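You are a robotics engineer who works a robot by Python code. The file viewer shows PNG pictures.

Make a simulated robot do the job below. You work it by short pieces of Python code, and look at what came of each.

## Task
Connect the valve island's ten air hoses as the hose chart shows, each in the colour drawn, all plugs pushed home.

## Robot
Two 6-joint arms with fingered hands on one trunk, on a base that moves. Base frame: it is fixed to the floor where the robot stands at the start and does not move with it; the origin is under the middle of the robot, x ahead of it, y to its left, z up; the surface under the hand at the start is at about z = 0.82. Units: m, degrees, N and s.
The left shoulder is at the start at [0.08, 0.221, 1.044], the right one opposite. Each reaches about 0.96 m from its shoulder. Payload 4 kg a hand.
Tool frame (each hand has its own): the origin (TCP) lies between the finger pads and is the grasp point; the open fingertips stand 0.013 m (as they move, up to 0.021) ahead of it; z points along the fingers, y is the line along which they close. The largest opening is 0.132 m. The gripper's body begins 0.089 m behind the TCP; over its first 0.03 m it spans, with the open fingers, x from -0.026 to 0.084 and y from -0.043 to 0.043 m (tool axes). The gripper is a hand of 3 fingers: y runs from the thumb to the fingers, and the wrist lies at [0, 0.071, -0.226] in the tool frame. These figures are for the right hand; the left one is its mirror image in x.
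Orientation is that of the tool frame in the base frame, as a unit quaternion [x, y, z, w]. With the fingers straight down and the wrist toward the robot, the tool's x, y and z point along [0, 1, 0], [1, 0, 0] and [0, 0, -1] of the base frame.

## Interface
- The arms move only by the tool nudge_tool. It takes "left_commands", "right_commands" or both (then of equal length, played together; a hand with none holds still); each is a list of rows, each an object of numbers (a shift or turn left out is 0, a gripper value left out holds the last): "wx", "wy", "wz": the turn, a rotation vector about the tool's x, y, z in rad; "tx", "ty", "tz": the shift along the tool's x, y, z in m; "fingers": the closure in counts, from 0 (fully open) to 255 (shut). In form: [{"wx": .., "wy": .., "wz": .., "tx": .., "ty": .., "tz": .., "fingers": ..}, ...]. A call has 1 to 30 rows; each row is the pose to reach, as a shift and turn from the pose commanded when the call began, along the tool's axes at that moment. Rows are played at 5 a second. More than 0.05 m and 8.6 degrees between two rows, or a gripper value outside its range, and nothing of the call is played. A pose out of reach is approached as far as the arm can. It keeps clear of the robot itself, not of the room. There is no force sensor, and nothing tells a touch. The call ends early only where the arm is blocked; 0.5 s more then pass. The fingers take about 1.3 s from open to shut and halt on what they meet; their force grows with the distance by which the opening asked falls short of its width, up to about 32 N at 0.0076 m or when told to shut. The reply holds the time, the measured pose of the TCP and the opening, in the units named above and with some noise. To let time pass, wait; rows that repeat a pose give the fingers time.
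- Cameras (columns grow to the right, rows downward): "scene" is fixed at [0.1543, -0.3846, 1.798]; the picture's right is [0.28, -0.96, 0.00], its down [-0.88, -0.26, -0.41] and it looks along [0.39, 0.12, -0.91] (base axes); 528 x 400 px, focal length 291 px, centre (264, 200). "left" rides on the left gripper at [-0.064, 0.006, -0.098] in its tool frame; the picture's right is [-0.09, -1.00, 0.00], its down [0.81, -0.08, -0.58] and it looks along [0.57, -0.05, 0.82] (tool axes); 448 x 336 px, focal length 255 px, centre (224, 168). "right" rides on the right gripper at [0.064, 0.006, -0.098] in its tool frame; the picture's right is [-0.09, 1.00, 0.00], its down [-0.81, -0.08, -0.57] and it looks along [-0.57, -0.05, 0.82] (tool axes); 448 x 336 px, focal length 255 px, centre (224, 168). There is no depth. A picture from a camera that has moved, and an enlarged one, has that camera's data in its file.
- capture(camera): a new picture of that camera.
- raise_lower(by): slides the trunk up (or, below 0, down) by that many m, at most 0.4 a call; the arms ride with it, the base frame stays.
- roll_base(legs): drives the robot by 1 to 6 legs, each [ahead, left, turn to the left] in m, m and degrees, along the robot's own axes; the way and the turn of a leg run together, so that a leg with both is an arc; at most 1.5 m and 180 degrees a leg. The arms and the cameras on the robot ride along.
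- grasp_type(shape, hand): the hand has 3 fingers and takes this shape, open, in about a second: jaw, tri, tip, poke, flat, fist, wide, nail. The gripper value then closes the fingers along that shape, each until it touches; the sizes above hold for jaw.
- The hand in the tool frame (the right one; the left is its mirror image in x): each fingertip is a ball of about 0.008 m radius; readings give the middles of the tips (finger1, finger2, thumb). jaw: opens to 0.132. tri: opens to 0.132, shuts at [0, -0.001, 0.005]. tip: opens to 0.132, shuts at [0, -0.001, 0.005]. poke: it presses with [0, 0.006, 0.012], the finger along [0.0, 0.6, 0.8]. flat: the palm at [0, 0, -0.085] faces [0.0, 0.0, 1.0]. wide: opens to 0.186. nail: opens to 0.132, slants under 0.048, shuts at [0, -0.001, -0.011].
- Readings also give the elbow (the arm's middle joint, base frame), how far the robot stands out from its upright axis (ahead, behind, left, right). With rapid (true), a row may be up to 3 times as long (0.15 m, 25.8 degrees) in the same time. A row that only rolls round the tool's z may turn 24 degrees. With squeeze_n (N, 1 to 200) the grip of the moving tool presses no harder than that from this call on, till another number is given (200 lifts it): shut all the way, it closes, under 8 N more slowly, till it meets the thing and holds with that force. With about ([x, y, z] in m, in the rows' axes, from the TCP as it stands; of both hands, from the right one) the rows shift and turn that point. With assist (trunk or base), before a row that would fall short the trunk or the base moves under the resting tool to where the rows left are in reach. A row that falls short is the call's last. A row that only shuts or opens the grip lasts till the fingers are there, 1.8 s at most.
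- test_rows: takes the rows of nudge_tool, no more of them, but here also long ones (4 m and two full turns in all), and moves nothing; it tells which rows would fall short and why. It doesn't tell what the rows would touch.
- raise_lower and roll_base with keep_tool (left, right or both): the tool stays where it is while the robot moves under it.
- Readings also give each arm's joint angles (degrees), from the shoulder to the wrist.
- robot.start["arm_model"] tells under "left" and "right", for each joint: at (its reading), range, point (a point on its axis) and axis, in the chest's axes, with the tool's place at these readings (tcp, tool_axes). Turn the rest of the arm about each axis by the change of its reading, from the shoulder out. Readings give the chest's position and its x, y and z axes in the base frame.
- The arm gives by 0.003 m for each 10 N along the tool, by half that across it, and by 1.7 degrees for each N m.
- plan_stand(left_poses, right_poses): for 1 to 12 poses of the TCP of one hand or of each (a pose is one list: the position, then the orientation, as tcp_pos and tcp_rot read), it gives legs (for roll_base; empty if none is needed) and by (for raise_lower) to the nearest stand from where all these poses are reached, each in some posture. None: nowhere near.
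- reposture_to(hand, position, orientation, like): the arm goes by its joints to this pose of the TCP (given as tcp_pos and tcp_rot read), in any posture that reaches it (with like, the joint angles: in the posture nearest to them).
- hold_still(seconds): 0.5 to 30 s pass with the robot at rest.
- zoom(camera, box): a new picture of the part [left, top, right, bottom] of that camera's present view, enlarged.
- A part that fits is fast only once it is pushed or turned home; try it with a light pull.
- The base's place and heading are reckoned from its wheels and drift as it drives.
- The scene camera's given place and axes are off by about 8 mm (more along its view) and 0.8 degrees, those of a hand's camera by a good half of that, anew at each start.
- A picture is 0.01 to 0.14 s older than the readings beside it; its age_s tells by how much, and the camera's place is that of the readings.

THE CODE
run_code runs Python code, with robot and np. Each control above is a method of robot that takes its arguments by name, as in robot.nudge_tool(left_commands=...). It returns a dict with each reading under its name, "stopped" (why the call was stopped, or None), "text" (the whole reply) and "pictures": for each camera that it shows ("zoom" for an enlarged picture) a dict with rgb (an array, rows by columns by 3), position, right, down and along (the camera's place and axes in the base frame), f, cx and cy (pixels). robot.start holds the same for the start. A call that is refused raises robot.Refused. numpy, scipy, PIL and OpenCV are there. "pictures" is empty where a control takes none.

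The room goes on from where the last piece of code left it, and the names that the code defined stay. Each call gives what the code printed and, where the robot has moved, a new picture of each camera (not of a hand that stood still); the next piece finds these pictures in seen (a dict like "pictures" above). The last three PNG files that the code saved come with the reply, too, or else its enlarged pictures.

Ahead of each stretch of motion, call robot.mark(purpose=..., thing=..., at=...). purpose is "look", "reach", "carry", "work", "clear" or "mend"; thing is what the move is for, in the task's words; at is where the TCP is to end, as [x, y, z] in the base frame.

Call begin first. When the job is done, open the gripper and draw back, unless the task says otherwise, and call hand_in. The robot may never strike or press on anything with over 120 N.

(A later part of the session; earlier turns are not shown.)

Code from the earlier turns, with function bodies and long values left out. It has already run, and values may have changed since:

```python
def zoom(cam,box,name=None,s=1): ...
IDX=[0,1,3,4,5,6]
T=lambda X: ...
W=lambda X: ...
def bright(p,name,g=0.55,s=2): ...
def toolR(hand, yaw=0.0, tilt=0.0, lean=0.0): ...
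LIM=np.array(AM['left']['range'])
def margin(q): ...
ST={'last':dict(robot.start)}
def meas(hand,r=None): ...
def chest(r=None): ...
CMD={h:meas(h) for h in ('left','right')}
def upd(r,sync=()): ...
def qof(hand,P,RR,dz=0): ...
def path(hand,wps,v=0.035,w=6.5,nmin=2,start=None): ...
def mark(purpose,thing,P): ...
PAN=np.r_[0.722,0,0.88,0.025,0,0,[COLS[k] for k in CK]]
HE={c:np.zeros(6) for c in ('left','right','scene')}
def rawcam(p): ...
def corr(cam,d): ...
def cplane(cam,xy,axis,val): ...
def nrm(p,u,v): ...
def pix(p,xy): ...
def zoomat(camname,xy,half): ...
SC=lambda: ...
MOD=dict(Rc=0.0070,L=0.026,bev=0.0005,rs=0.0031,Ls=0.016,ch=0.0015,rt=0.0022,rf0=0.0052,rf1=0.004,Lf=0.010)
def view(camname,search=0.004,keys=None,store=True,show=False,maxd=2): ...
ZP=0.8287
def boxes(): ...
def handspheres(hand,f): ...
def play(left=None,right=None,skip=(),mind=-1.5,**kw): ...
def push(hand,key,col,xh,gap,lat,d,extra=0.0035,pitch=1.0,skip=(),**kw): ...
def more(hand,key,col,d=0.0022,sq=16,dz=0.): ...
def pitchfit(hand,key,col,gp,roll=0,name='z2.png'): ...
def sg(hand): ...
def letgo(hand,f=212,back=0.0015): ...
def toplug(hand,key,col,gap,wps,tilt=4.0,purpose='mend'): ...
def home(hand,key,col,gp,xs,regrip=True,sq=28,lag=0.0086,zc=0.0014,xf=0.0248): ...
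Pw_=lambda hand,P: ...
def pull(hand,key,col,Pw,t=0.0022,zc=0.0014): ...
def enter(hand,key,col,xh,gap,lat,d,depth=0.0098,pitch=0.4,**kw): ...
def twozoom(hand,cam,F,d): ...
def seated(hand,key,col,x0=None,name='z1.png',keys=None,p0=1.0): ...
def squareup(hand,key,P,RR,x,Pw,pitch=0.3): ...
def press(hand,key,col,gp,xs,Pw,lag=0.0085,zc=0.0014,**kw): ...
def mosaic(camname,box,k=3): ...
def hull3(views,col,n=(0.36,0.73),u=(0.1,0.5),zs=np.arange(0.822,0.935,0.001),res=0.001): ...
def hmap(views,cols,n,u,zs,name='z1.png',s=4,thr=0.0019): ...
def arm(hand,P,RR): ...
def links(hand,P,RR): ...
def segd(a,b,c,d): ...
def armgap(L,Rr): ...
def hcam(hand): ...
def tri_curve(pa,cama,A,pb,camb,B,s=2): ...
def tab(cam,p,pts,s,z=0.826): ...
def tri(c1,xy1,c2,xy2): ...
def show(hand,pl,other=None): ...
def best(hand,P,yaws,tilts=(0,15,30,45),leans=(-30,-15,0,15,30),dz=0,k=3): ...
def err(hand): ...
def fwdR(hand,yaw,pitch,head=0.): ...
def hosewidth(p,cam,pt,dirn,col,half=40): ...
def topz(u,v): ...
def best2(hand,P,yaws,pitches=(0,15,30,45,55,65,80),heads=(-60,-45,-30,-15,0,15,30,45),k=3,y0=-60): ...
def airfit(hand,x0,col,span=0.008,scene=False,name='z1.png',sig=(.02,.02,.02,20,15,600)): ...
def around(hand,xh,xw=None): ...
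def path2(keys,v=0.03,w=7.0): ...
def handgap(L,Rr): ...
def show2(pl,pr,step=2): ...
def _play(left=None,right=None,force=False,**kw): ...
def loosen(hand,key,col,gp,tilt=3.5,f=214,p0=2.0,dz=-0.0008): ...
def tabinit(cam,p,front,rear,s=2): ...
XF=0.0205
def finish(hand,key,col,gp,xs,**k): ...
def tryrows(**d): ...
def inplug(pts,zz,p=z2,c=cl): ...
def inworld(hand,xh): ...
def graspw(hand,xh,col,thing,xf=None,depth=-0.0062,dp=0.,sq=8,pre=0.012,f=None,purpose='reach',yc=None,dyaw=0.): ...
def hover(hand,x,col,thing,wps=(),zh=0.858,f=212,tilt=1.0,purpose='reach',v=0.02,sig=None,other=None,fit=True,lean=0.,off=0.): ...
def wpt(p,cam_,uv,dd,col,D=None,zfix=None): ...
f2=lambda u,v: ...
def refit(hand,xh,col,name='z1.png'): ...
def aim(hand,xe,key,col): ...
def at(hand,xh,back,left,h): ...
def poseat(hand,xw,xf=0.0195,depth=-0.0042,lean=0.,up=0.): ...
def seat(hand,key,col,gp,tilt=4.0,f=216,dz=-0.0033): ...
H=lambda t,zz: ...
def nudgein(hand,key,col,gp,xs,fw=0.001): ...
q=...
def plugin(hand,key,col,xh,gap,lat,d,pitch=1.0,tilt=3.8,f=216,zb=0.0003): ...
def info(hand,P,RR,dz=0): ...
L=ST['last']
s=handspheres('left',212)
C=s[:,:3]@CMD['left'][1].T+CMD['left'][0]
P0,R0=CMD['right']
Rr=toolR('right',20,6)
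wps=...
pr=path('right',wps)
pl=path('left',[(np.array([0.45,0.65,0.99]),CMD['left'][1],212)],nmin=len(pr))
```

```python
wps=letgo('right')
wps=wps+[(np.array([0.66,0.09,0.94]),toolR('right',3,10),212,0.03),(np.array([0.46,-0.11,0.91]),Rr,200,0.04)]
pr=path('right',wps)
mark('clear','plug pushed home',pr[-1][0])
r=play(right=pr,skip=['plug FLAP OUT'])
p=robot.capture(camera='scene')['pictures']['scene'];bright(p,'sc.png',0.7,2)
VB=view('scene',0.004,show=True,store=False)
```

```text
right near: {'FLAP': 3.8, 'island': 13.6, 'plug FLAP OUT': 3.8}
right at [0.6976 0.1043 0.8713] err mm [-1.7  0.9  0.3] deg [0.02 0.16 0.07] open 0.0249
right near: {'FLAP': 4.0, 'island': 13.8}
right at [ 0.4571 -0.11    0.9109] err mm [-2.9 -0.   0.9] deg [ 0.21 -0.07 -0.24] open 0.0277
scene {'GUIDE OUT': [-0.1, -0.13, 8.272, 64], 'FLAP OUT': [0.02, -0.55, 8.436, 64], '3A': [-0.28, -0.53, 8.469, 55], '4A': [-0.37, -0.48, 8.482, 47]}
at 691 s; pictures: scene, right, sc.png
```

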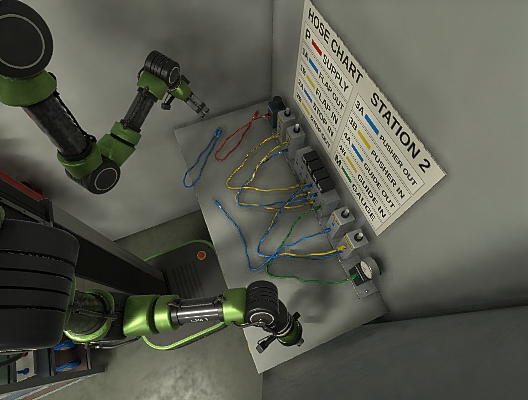

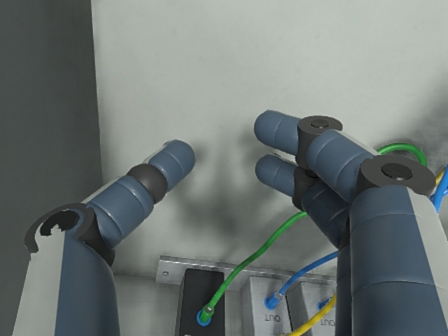

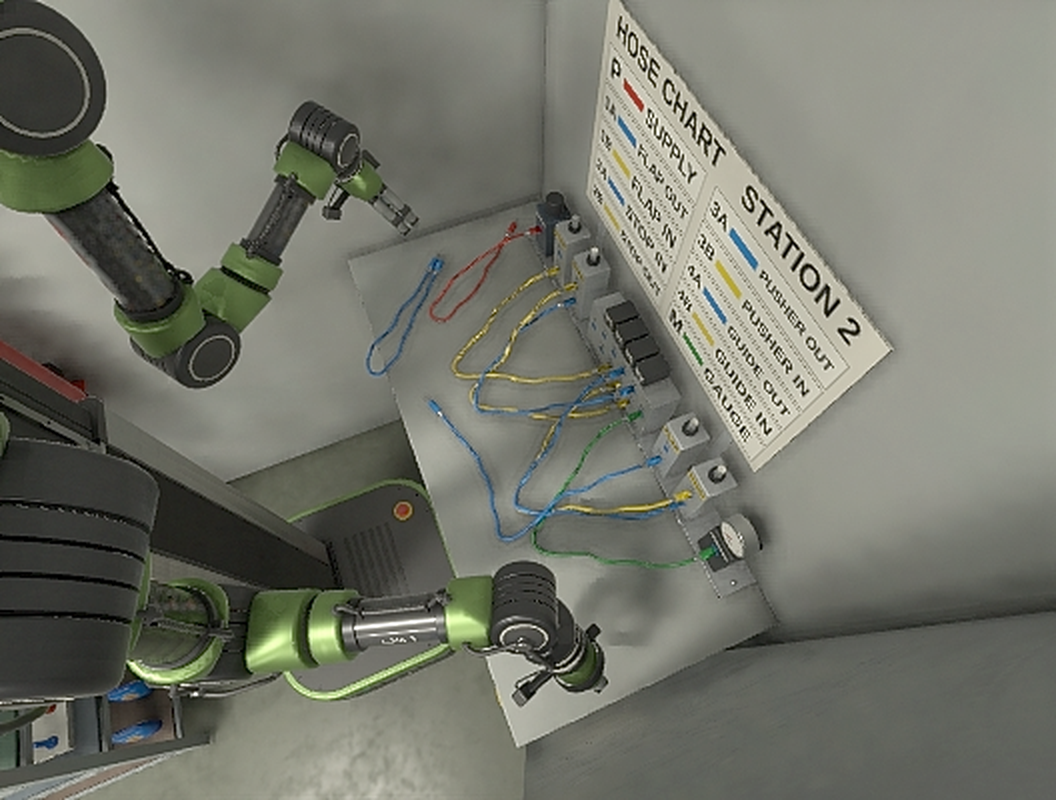

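```python
PAN0=PAN.copy();pA=p
robot.mark(purpose='mend',thing='yellow hose on the floor',at=[float(x) for x in W(CMD['right'][0]-[0.19,0,0])])
r=robot.roll_base(legs=[[-0.19,0,0]]);upd(r,('left','right'))
print(r['robot x, y, heading'],chest()[0],meas('left')[0],meas('right')[0])
p=robot.capture(camera='scene')['pictures']['scene'];bright(p,'sc.png',0.7,2)
pr_=robot.capture(camera='right')['pictures']['right'];bright(pr_,'r.png',0.6,2)
```

```text
[0.1282, 0.2476, -51.3] [-0.1117  0.2531  1.4922] [0.2754 0.6524 0.9909] [ 0.2636 -0.1085  0.9108]
at 693 s; pictures: scene, right, left, sc.png, r.png
```

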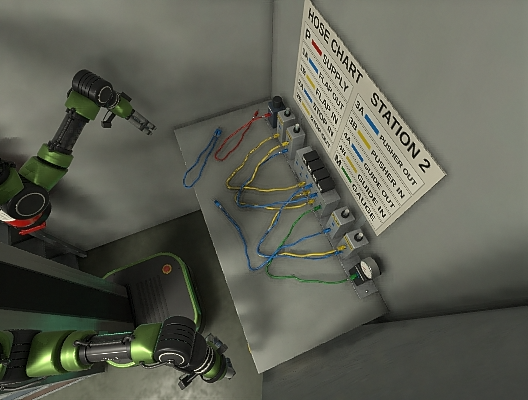

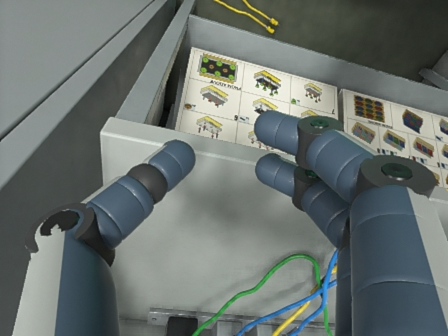

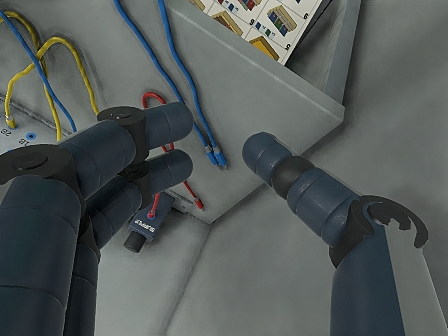

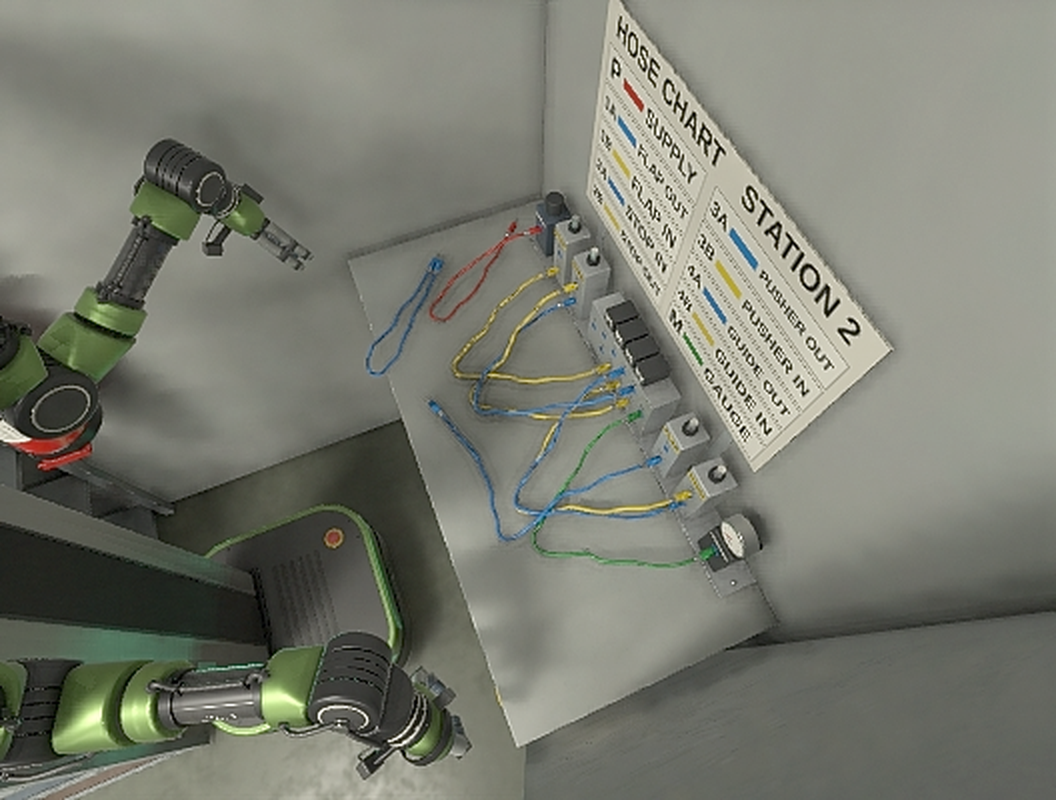

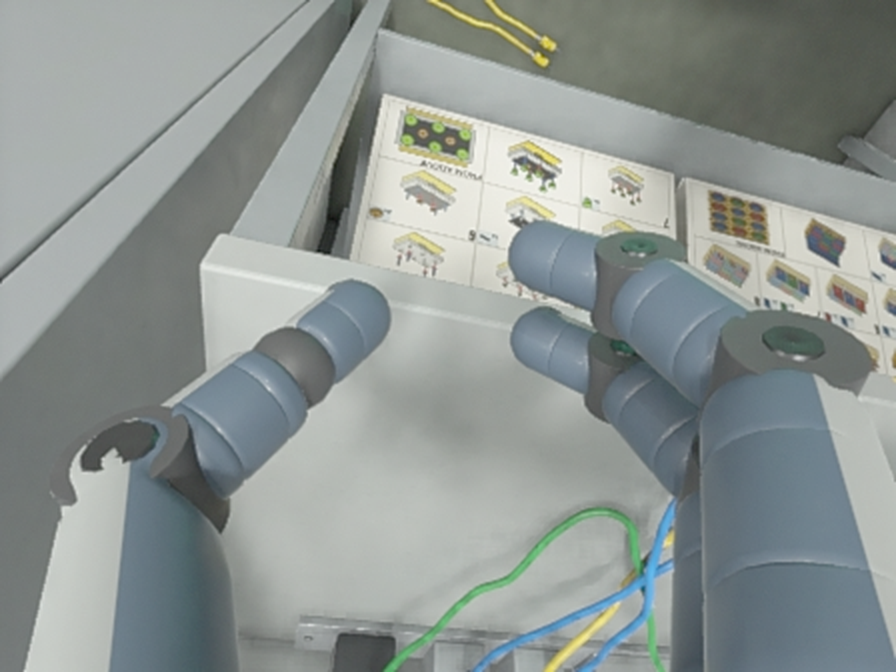

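```python
cr=corr(rawcam(pr_),HE['right']);cs=SC()
tab(cr,pr_,[(550,44),(543,61),(490,2),(432,2)],2,0.006)
for z in (0,0.08,0.12,0.16): print(z);tab(cr,pr_,[(380,32),(620,112),(850,170)],2,z)
for a in [(45,465),(88,455),(85,440),(30,450),(2,430)]:
    print(a,[cplane(cs,nrm(p,a[0]/2,a[1]/2),1,u).round(3) for u in (0.6,0.68,0.74)])
z=zoom('scene',(0,180,132,280),'z1.png',2)
z=zoom('scene',(215,310,303,376),'z2.png',1.5)
z=zoom('right',(170,0,310,105),'z3.png',2)
print(np.array(links('left',*CMD['left'])).round(3),np.array(links('right',*CMD['right'])).round(3))
```

```text
(550, 44) [0.35  0.111 0.006]
(543, 61) [0.378 0.109 0.006]
(490, 2) [ 0.317 -0.009  0.006]
(432, 2) [ 0.341 -0.101  0.006]
0
(380, 32) [ 0.407 -0.177  0.   ]
(620, 112) [0.425 0.286 0.   ]
(850, 170) [0.413 0.803 0.   ]
0.08
(380, 32) [ 0.39  -0.174  0.08 ]
(620, 112) [0.407 0.253 0.08 ]
(850, 170) [0.395 0.729 0.08 ]
0.12
(380, 32) [ 0.381 -0.172  0.12 ]
(620, 112) [0.397 0.236 0.12 ]
(850, 170) [0.386 0.691 0.12 ]
0.16
(380, 32) [ 0.372 -0.17   0.16 ]
(620, 112) [0.388 0.219 0.16 ]
(850, 170) [0.377 0.654 0.16 ]
(45, 465) [array([-0.338,  0.6  ,  0.716]), array([-0.419,  0.68 ,  0.595]), array([-0.48 ,  0.74 ,  0.504])]
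(88, 455) [array([-0.269,  0.6  ,  0.698]), array([-0.342,  0.68 ,  0.576]), array([-0.397,  0.74 ,  0.483])]
(85, 440) [array([-0.24 ,  0.6  ,  0.752]), array([-0.31 ,  0.68 ,  0.634]), array([-0.363,  0.74 ,  0.547])]
(30, 450) [array([-0.319,  0.6  ,  0.78 ]), array([-0.398,  0.68 ,  0.666]), array([-0.458,  0.74 ,  0.581])]
(2, 430) [array([-0.304,  0.6  ,  0.863]), array([-0.382,  0.68 ,  0.759]), array([-0.44,  0.74,  0.68])]
[[-0.034  0.474  1.493]
 [-0.073  0.446  1.119]
 [ 0.199  0.634  1.214]
 [ 0.233  0.672  1.079]
 [ 0.275  0.652  0.991]] [[-0.036  0.032  1.493]
 [-0.11   0.057  1.124]
 [ 0.217 -0.05   1.135]
 [ 0.254 -0.112  1.01 ]
 [ 0.264 -0.108  0.911]]
at 693 s; pictures: z1.png, z2.png, z3.png
```

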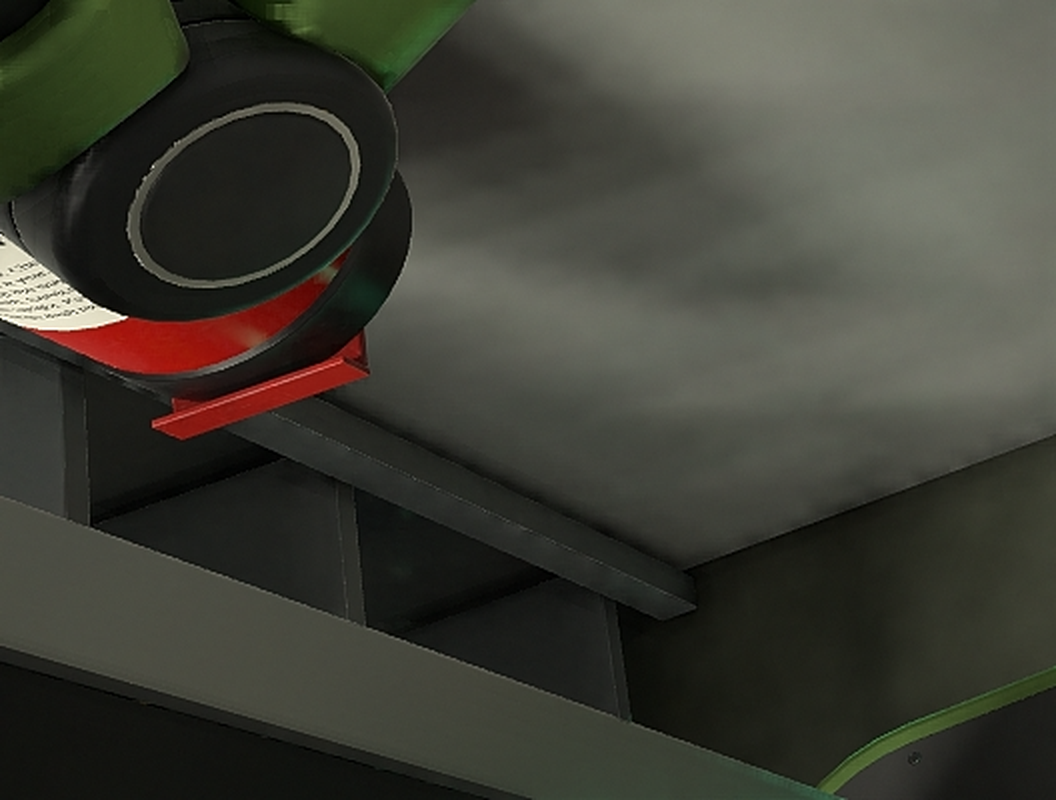

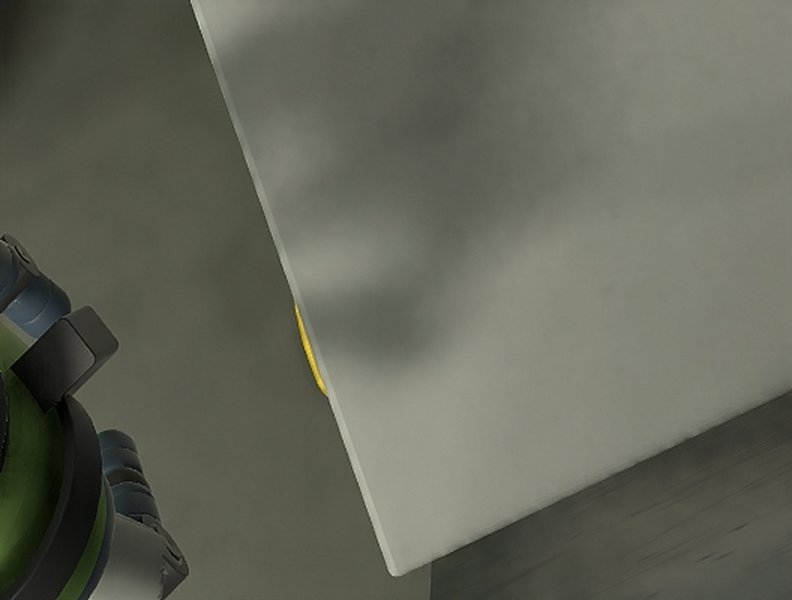

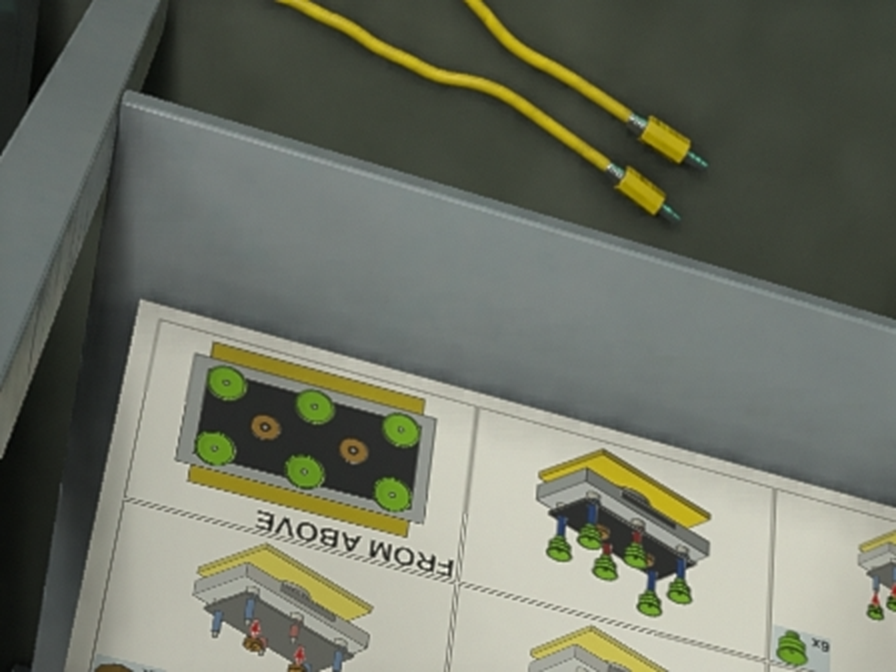

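```python
robot.mark(purpose='mend',thing='yellow hose on the floor',at=[float(x) for x in W(CMD['right'][0]-[0,0,0.4])])
r=robot.raise_lower(by=-0.4);upd(r,('left','right'))
print(chest()[0],meas('left')[0],meas('right')[0])
p=robot.capture(camera='scene')['pictures']['scene'];bright(p,'sc.png',0.7,2)
p1=robot.capture(camera='right')['pictures']['right'];bright(p1,'r.png',0.6,2);c1=corr(rawcam(p1),HE['right'])
```

```text
[-0.1096  0.2532  1.0942] [0.2768 0.6526 0.5917] [ 0.2668 -0.1088  0.5105]
at 698 s; pictures: scene, right, left, sc.png, r.png
```

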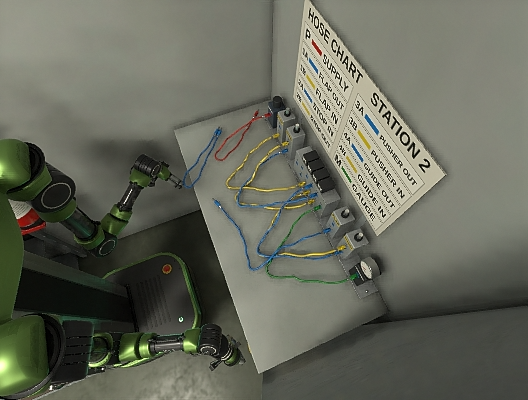

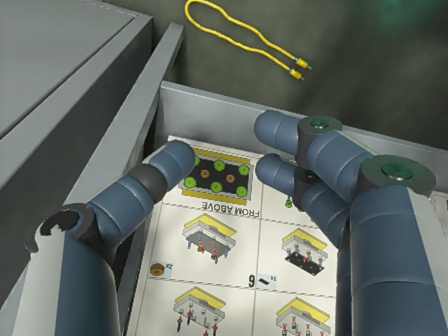

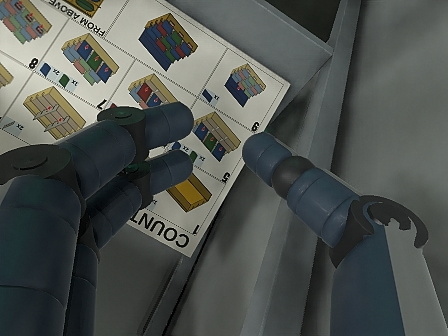

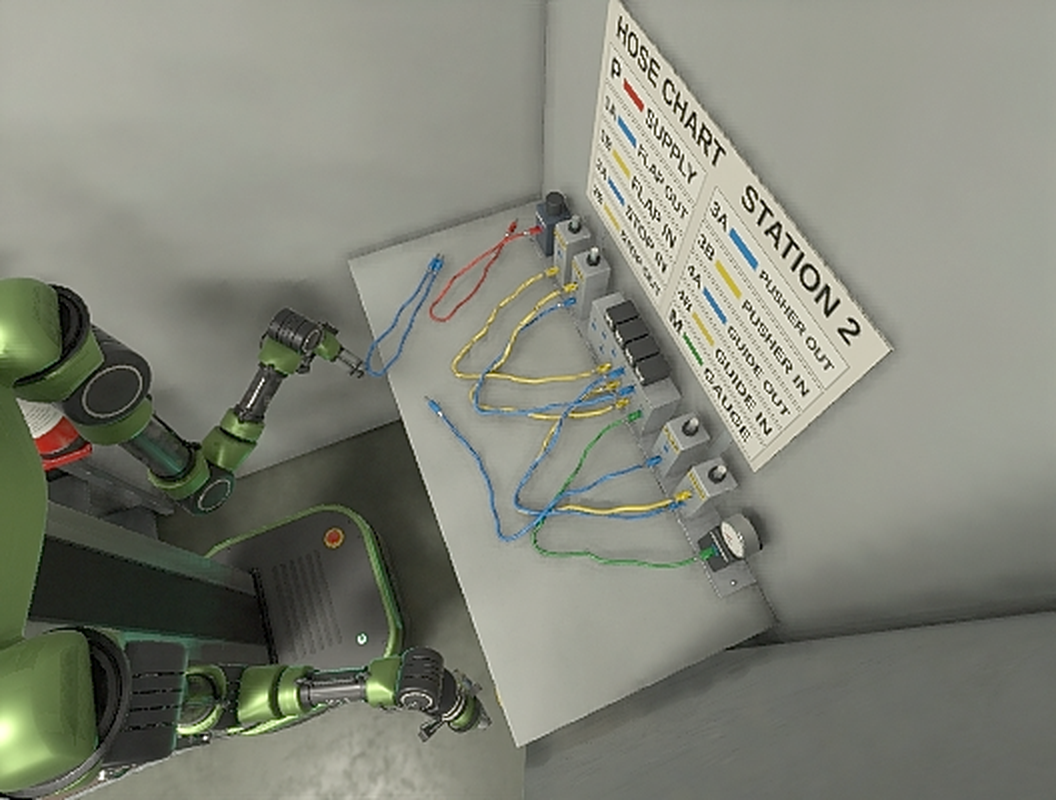

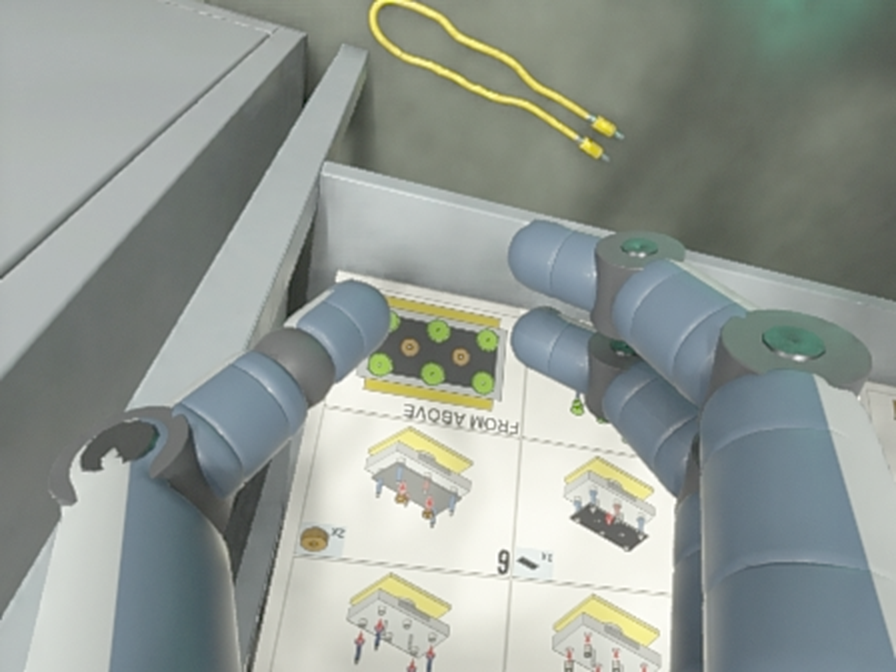

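```python
tab(c1,p1,[(373,17),(385,3),(383,42),(410,4),(455,35),(520,70),(590,118),(612,132),(440,68),(500,98),(578,140),(598,155)],2,0.003)
for a,b in [((380,32),(323,165)),((384,94),(338,272))]:
    print(tri(cr,nrm(pr_,a[0]/2,a[1]/2),c1,nrm(p1,b[0]/2,b[1]/2)))
tab(c1,p1,[(343,44),(366,50),(306,35)],2,0.0)
pl_=robot.capture(camera='left')['pictures']['left'];bright(pl_,'l.png',0.5,2);cl_=corr(rawcam(pl_),HE['left'])
```

```text
(373, 17) [ 0.309 -0.169  0.003]
(385, 3) [ 0.294 -0.159  0.003]
(383, 42) [ 0.328 -0.155  0.003]
(410, 4) [ 0.288 -0.135  0.003]
(455, 35) [ 0.304 -0.085  0.003]
(520, 70) [ 0.318 -0.008  0.003]
(590, 118) [0.346 0.087 0.003]
(612, 132) [0.354 0.118 0.003]
(440, 68) [ 0.338 -0.092  0.003]
(500, 98) [ 0.351 -0.02   0.003]
(578, 140) [0.373 0.084 0.003]
(598, 155) [0.383 0.115 0.003]
(array([ 0.3457, -0.1669,  0.2796]), np.float64(0.006314225652514184))
(array([ 0.409 , -0.148 ,  0.3039]), np.float64(0.003575190869750533))
(343, 44) [ 0.341 -0.196  0.   ]
(366, 50) [ 0.341 -0.172  0.   ]
(306, 35) [ 0.342 -0.233  0.   ]
at 698 s; pictures: l.png
```

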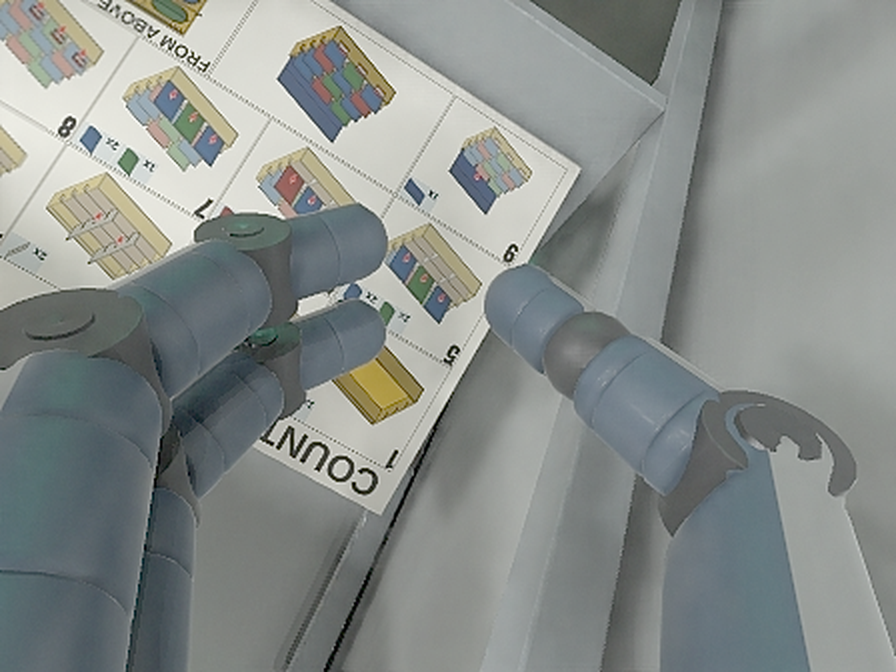

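```python
tab(cs,p,[(540,548),(505,538),(517,505),(560,553),(600,560),(480,470),(434,403),(445,420)],2,0.826)
G=np.array([0.293,-0.118,0.012])
for dz in (-0.22,-0.26,-0.30):
    for y in (55,65,72):
        for t in (-15,0,15):
            print(dz,y,t,[(l,None if (q:=qof('right',G,toolR('right',y,t,l),dz)) is None else (round(margin(q)),q[4:].round().astype(int).tolist())) for l in (-15,0,15)])
```

```text
(540, 548) [0.48  0.052 0.826]
(505, 538) [0.433 0.09  0.826]
(517, 505) [0.473 0.134 0.826]
(560, 553) [0.507 0.032 0.826]
(600, 560) [ 0.563 -0.004  0.826]
(480, 470) [0.438 0.218 0.826]
(434, 403) [0.406 0.372 0.826]
(445, 420) [0.413 0.332 0.826]
-0.22 55 -15 [(-15, (18, [-113, -37, -53])), (0, (25, [-80, -26, -92])), (15, None)]
-0.22 55 0 [(-15, (26, [-138, -20, -31])), (0, (38, [-54, -10, -117])), (15, (16, [-15, -17, -156]))]
-0.22 55 15 [(-15, (12, [152, -22, 37])), (0, (35, [80, -11, 111])), (15, (15, [45, -16, 147]))]
-0.22 65 -15 [(-15, (27, [-126, -29, -51])), (0, (31, [-80, -19, -100])), (15, None)]
-0.22 65 0 [(-15, (-15, [-179, -16, -1])), (0, (-5, [-2, -5, -177])), (15, (-7, [0, -16, -179]))]
-0.22 65 15 [(-15, (27, [127, -29, 51])), (0, (31, [80, -19, 101])), (15, None)]
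-0.22 72 -15 [(-15, (22, [-142, -24, -43])), (0, (34, [-81, -14, -107])), (15, None)]
-0.22 72 0 [(-15, (13, [151, -18, 22])), (0, (38, [43, -8, 130])), (15, (8, [10, -17, 164]))]
-0.22 72 15 [(-15, (23, [116, -34, 54])), (0, (28, [80, -24, 95])), (15, None)]
-0.26 55 -15 [(-15, (48, [-90, -34, -81])), (0, (49, [-56, -32, -119])), (15, (28, [-33, -37, -144]))]
-0.26 55 0 [(-15, (55, [-104, -13, -66])), (0, (27, [-26, -19, -145])), (15, (9, [-8, -32, -163]))]
-0.26 55 15 [(-15, (39, [125, -13, 65])), (0, (19, [39, -17, 153])), (15, (0, [22, -31, 172]))]
-0.26 65 -15 [(-15, (51, [-100, -24, -80])), (0, (40, [-51, -25, -132])), (15, (16, [-29, -34, -156]))]
-0.26 65 0 [(-15, (-11, [-175, -4, -4])), (0, (-7, [-1, -16, -179])), (15, (-8, [0, -32, -180]))]
-0.26 65 15 [(-15, (51, [101, -23, 79])), (0, (40, [51, -24, 132])), (15, (15, [28, -34, 157]))]
-0.26 72 -15 [(-15, (50, [-114, -16, -73])), (0, (28, [-45, -20, -144])), (15, (6, [-24, -32, -166]))]
-0.26 72 0 [(-15, (50, [114, -9, 59])), (0, (16, [18, -17, 156])), (15, (3, [5, -32, 169]))]
-0.26 72 15 [(-15, (49, [93, -30, 81])), (0, (49, [55, -29, 123])), (15, (24, [32, -36, 148]))]
-0.3 55 -15 [(-15, (59, [-76, -35, -98])), (0, (41, [-46, -38, -131])), (15, (21, [-27, -46, -151]))]
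-0.3 55 0 [(-15, (54, [-68, -14, -103])), (0, (18, [-18, -27, -154])), (15, (7, [-7, -42, -165]))]
-0.3 55 15 [(-15, (54, [82, -10, 108])), (0, (6, [27, -24, 166])), (15, (-5, [17, -40, 177]))]
-0.3 65 -15 [(-15, (56, [-80, -24, -102])), (0, (27, [-39, -31, -145])), (15, (9, [-23, -43, -163]))]
-0.3 65 0 [(-15, (-3, [-5, -4, -175])), (0, (-7, [-1, -25, -179])), (15, (-8, [0, -41, -180]))]
-0.3 65 15 [(-15, (56, [80, -23, 102])), (0, (26, [39, -30, 146])), (15, (8, [23, -43, 164]))]
-0.3 72 -15 [(-15, (55, [-82, -15, -106])), (0, (14, [-32, -26, -158])), (15, (0, [-20, -41, -172]))]
-0.3 72 0 [(-15, (54, [62, -10, 112])), (0, (10, [12, -26, 162])), (15, (2, [4, -41, 170]))]
-0.3 72 15 [(-15, (58, [78, -31, 99])), (0, (36, [44, -35, 136])), (15, (17, [26, -45, 155]))]
at 698 s; pictures: none, as the robot has not moved
```

```python
robot.mark(purpose='mend',thing='yellow hose on the floor',at=[float(x) for x in W(CMD['right'][0]-[0,0,0.27])])
r=robot.raise_lower(by=-0.27);upd(r,('left','right'))
print(chest()[0],meas('left')[0],meas('right')[0])
p2=robot.capture(camera='right')['pictures']['right'];bright(p2,'r.png',0.7,2);c2=corr(rawcam(p2),HE['right'])
```

```text
[-0.1112  0.2533  0.8228] [0.2753 0.6519 0.3213] [ 0.2649 -0.1092  0.2408]
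at 702 s; pictures: scene, right, left, r.png
```

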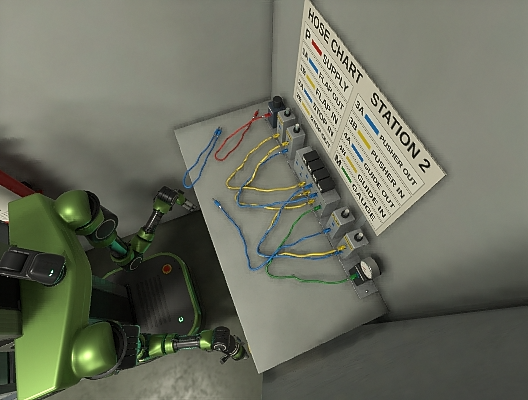

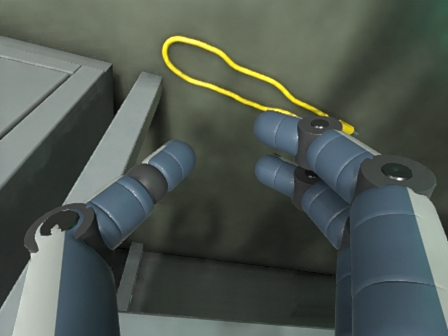

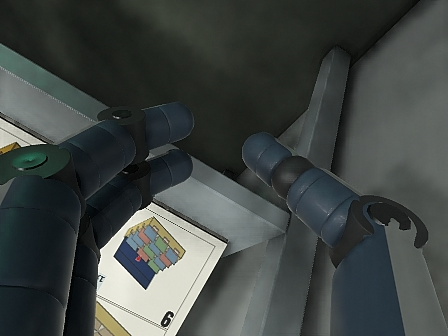

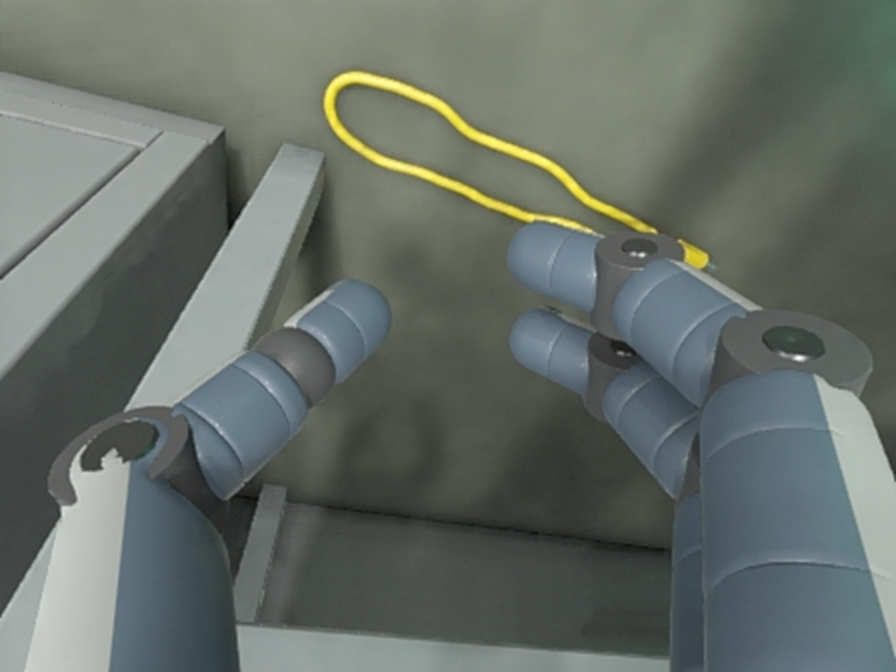

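```python
tab(c2,p2,[(329,104),(337,84),(355,77),(380,82),(410,92),(437,103),(452,118),(470,133),(505,147),(545,162),(585,198),(345,135),(385,162),(430,176),(480,199)],2,0.003)
for a in [(395,87),(490,141)]:
    print(wpt(p2,c2,(a[0]/2,a[1]/2),(1,0.35),'yellow',zfix=0.003))
z=zoomat('right',nrm(p2,210,60),0.2);bright(z,'z1.png',0.8,2)
```

```text
(329, 104) [ 0.308 -0.171  0.003]
(337, 84) [ 0.296 -0.167  0.003]
(355, 77) [ 0.289 -0.157  0.003]
(380, 82) [ 0.288 -0.143  0.003]
(410, 92) [ 0.289 -0.124  0.003]
(437, 103) [ 0.292 -0.107  0.003]
(452, 118) [ 0.298 -0.096  0.003]
(470, 133) [ 0.304 -0.082  0.003]
(505, 147) [ 0.307 -0.058  0.003]
(545, 162) [ 0.31  -0.029  0.003]
(585, 198) [0.327 0.008 0.003]
(345, 135) [ 0.325 -0.159  0.003]
(385, 162) [ 0.336 -0.131  0.003]
(430, 176) [ 0.338 -0.101  0.003]
(480, 199) [ 0.346 -0.063  0.003]
0.009611338294808692
0.009473615150487627
at 702 s; pictures: z1.png
```

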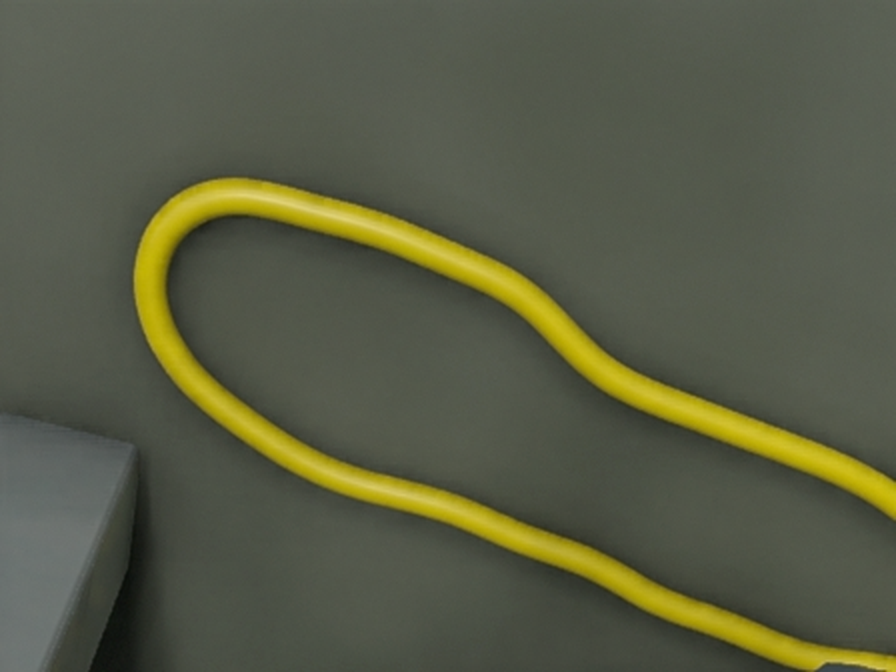

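```python
Rf=toolR('right',56,0,-2)
hv=np.array([0.295,-0.101,0.04])
pl=path('right',[(np.array([0.275,-0.105,0.14]),toolR('right',42,2,-1),206,0.035),(hv,Rf,212,0.025)])
show('right',pl[::2]+[pl[-1]]);print(tryrows(right=pl))
print([qof('right',np.array([0.295,-0.101,z]),Rf).round() for z in (0.02,0.012)])
```

```text
[ 0.266 -0.109  0.23 ] [  18.  -18.  114.  -29.  -67. -124.] 33 {}
[ 0.27  -0.107  0.181] [  18.  -17.  105.  -27.  -56. -131.] 41 {}
[ 0.276 -0.105  0.132] [  19.  -15.   95.  -24.  -45. -139.] 33 {}
[ 0.284 -0.103  0.086] [  19.  -12.   85.  -24.  -35. -143.] 29 {}
[ 0.293 -0.101  0.048] [  18.   -9.   74.  -24.  -27. -145.] 27 {}
[ 0.295 -0.101  0.04 ] [  18.   -8.   72.  -25.  -25. -146.] 26 {}
every row is in reach
right fingertips at the last pose, as now bent (base frame): [[0.095, -0.272, 0.034], [0.119, -0.269, 0.034], [0.111, -0.315, 0.037]]
[array([  18.,   -6.,    0.,   65.,  -29.,  -22., -141.]), array([  18.,   -5.,    0.,   63.,  -31.,  -20., -139.])]
at 702 s; pictures: scene
```

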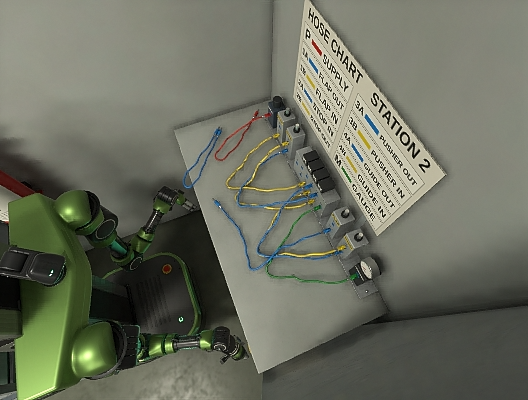

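```python
Rf=toolR('right',56,0,2.5)
hv=np.array([0.295,-0.101,0.038])
pl=path('right',[(np.array([0.275,-0.105,0.14]),toolR('right',42,2,1),206,0.035),(hv,Rf,212,0.025)])
mark('mend','yellow hose on the floor',hv)
r=play(right=pl)
p3=robot.capture(camera='right')['pictures']['right'];bright(p3,'r.png',0.8,2);c3=corr(rawcam(p3),HE['right'])
```

```text
right at [ 0.2951 -0.0993  0.039 ] err mm [0.1 1.7 1. ] deg [ 0.35 -0.09 -0.08] open 0.0232
at 705 s; pictures: scene, right, r.png
```

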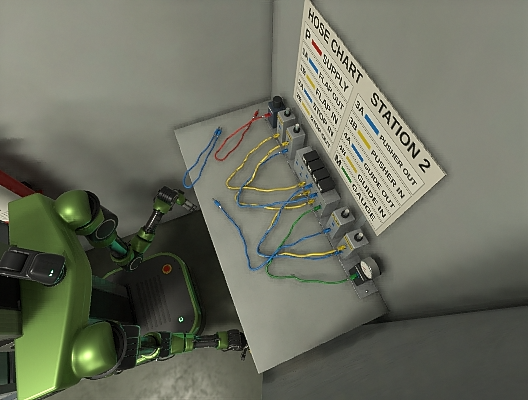

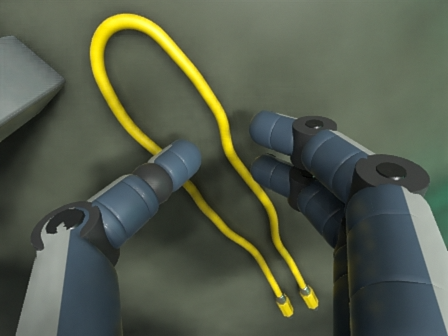

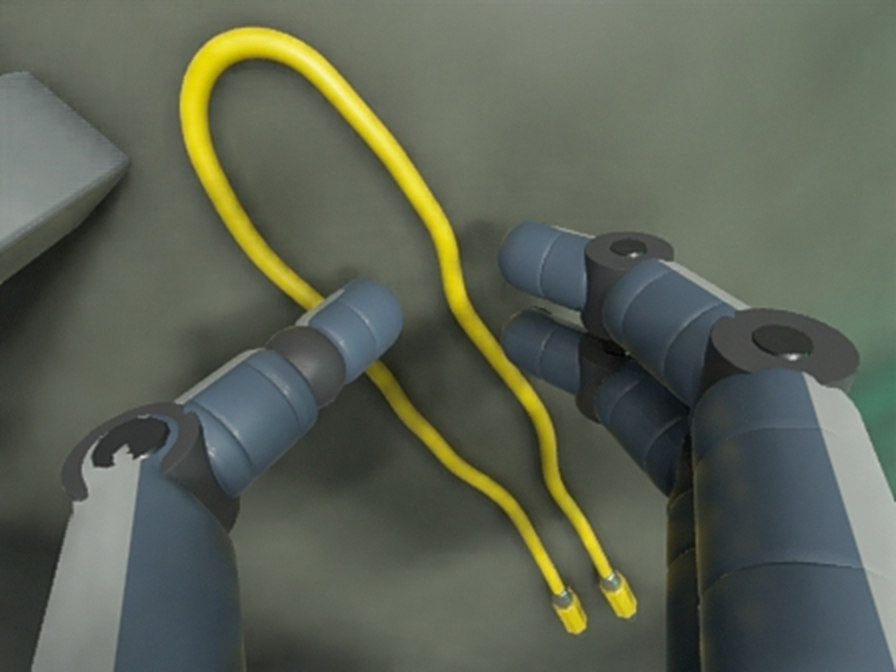

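```python
pts=[(345,98),(385,145),(415,187),(440,228),(450,265),(458,300),(485,342),(520,385)]
tab(c3,p3,pts,2,0.003)
# triangulate against the trace from the higher view
cur=np.array([(337,84),(355,77),(380,82),(410,92),(437,103),(452,118),(470,133),(505,147),(545,162)])
zA=zoomat('right',nrm(p3,215,110),0.25);bright(zA,'z1.png',0.8,2)
for a,d in [((385,145),(0.65,0.8)),((450,265),(0.15,1)),((485,342),(0.6,0.8))]:
    uv=pix(zA,nrm(p3,a[0]/2,a[1]/2));print(a,wpt(zA,c3,uv,d,'yellow',zfix=0.003))
print(tri(c3,nrm(p3,619/2,595/2),c1,nrm(p1,603/2,126/2)),tri(c3,nrm(p3,570/2,612/2),c1,nrm(p1,590/2,148/2)))
print(tri(c3,nrm(p3,130/2,160/2),c2,nrm(p2,325/2,153/2)))
```

```text
(345, 98) [ 0.287 -0.147  0.003]
(385, 145) [ 0.287 -0.133  0.003]
(415, 187) [ 0.289 -0.12   0.003]
(440, 228) [ 0.291 -0.107  0.003]
(450, 265) [ 0.296 -0.097  0.003]
(458, 300) [ 0.302 -0.086  0.003]
(485, 342) [ 0.305 -0.068  0.003]
(520, 385) [ 0.307 -0.045  0.003]
(385, 145) 0.006124116840492018
(450, 265) 0.006079692752271941
(485, 342) 0.006321655763261478
(array([0.3492, 0.1042, 0.0058]), np.float64(0.0014174719249465772)) (array([0.3763, 0.1006, 0.0061]), np.float64(0.0014786010472092632))
(array([ 0.3433, -0.1717, -0.0058]), np.float64(0.0010271626414345705))
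at 705 s; pictures: z1.png
```

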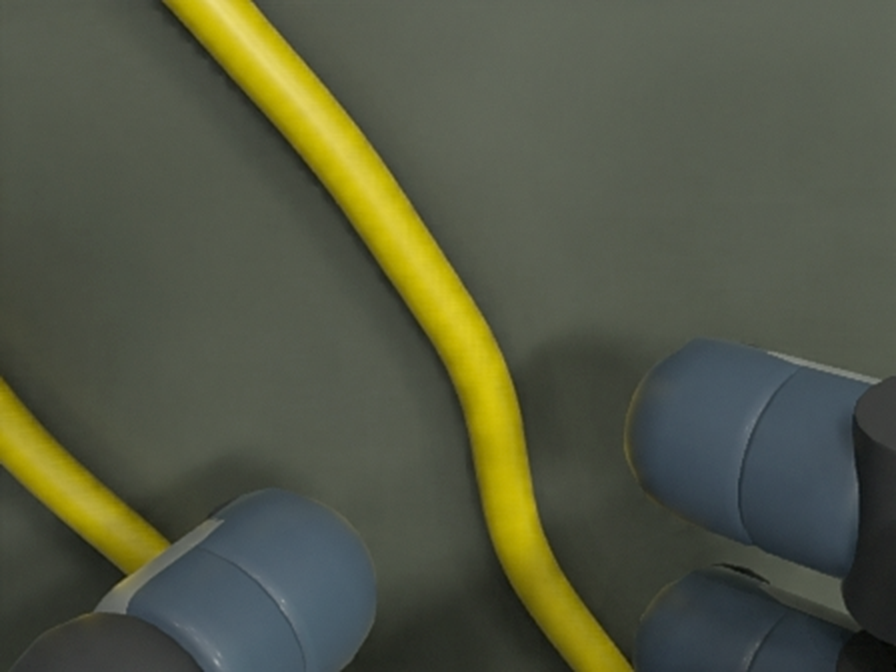

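```python
Rf=toolR('right',58,0,2.5);g=np.array([0.2953,-0.1005,0.0102])
mark('mend','yellow hose on the floor',g)
r=play(right=path('right',[(g+[0,0,0.01],Rf,212,0.012),(g,Rf,212,0.006)])+[(g,Rf,255)]*2,squeeze_n=15);print(r['right_fingertips'])
z=zoom('right',(150,90,310,210));bright(z,'z1.png',0.8,2)
```

```text
right at [ 0.3025 -0.1011  0.0173] err mm [ 7.2 -0.6  7.1] deg [-0.53 -1.   -0.01] open 0.0
[[0.0116, 0.0013, 0.0063], [-0.0123, 0.0031, 0.0073], [0.0003, -0.0127, 0.0075]]
at 708 s; pictures: scene, right, z1.png
```

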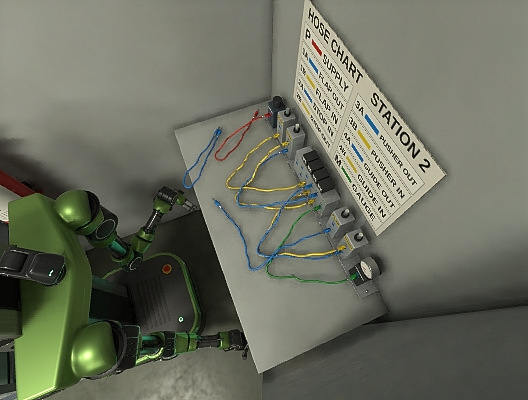

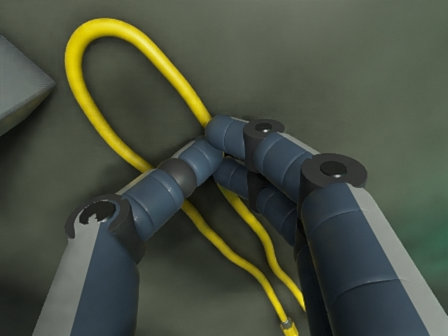

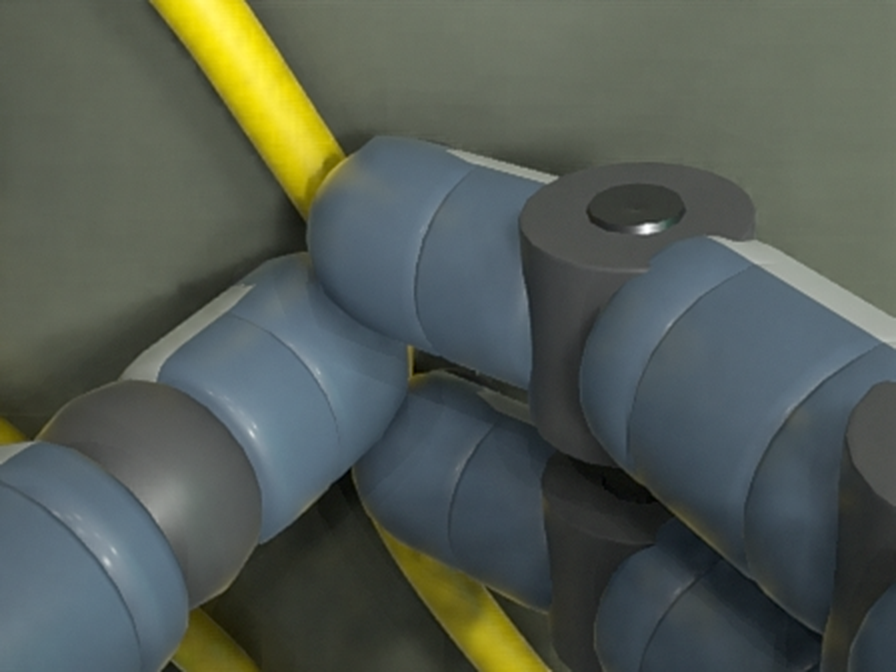

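```python
c4=hcam('right');P,RR=meas('right')
for a,d in [((205,10),(0.6,0.8)),((260,90),(0.6,0.8)),((310,170),(0.6,0.8)),((450,585),(0.6,0.8)),((500,650),(0.6,0.8))]:
    uv=(a[0]/2,a[1]/2);X=cplane(c4,nrm(z,*uv),2,0.003)
    print(a,X.round(4),(RR.T@(X-P)).round(4),end=' ')
    try: print(wpt(z,c4,uv,d,'yellow',zfix=0.003))
    except Exception as e: print(e)
print([(P+RR@np.array(t)).round(4) for t in r['right_fingertips']])
print(r['text'])
```

```text
(205, 10) [ 0.2977 -0.135   0.003 ] [ 0.0313 -0.0143  0.0139] 0.007074961925343308
(260, 90) [ 0.2987 -0.1274  0.003 ] [ 0.0243 -0.011   0.014 ] 0.005933384829665337
(310, 170) [ 0.3    -0.1195  0.003 ] [ 0.0169 -0.008   0.0141] 0.006013367264258065
(450, 585) [ 0.3184 -0.0747  0.003 ] [-0.0308  0.0001  0.0144] 0.0048804135781778885
(500, 650) [ 0.3198 -0.0639  0.003 ] [-0.0407  0.0047  0.0145] 0.006068294318246527
[array([ 0.2951, -0.1102,  0.011 ]), array([ 0.3062, -0.0889,  0.0101]), array([ 0.313 , -0.108 ,  0.0095])]
clock: 708.0
left_tcp_pos: [0.6805, 0.1962, 0.3214]
left_tcp_rot: [0.938, -0.25, 0.116, 0.213]
left_gripper_width: 0.0212
left_shape: jaw
left_fingertips: [[-0.0125, 0.0192, 0.0048], [0.0122, 0.0188, 0.0058], [0.0007, -0.0211, 0.0041]]
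left_joint angles: [35.2, -13.4, 0.0, 125.8, -15.4, -90.6, -100.1]
left_elbow: [0.301, 0.3343, 0.4518]
right_tcp_pos: [0.1118, -0.2987, 0.0173]
right_tcp_rot: [-0.061, 0.998, 0.012, 0.0]
right_gripper_width: 0.0
right_shape: jaw
right_fingertips: [[0.0116, 0.0013, 0.0063], [-0.0123, 0.0031, 0.0073], [0.0003, -0.0127, 0.0075]]
right_joint angles: [19.4, -3.1, 0.0, 63.5, -18.9, -23.7, -152.8]
right_elbow: [0.0086, 0.0257, 0.4436]
right joints allow a turn about the tool's z of: [120.0, 0.0]
trunk travel left (down, up): [-0.076, 0.764]
robot x, y, heading: [0.1284, 0.2474, -51.3]
stands out: [0.467, 0.29, 0.477, 0.432]
chest position: [0.1278, 0.2455, 0.8244]
chest axes: [[0.6253, -0.7804, -0.0002], [0.7804, 0.6253, -0.0009], [0.0008, 0.0004, 1.0]]
at 708 s; pictures: none, as the robot has not moved
```

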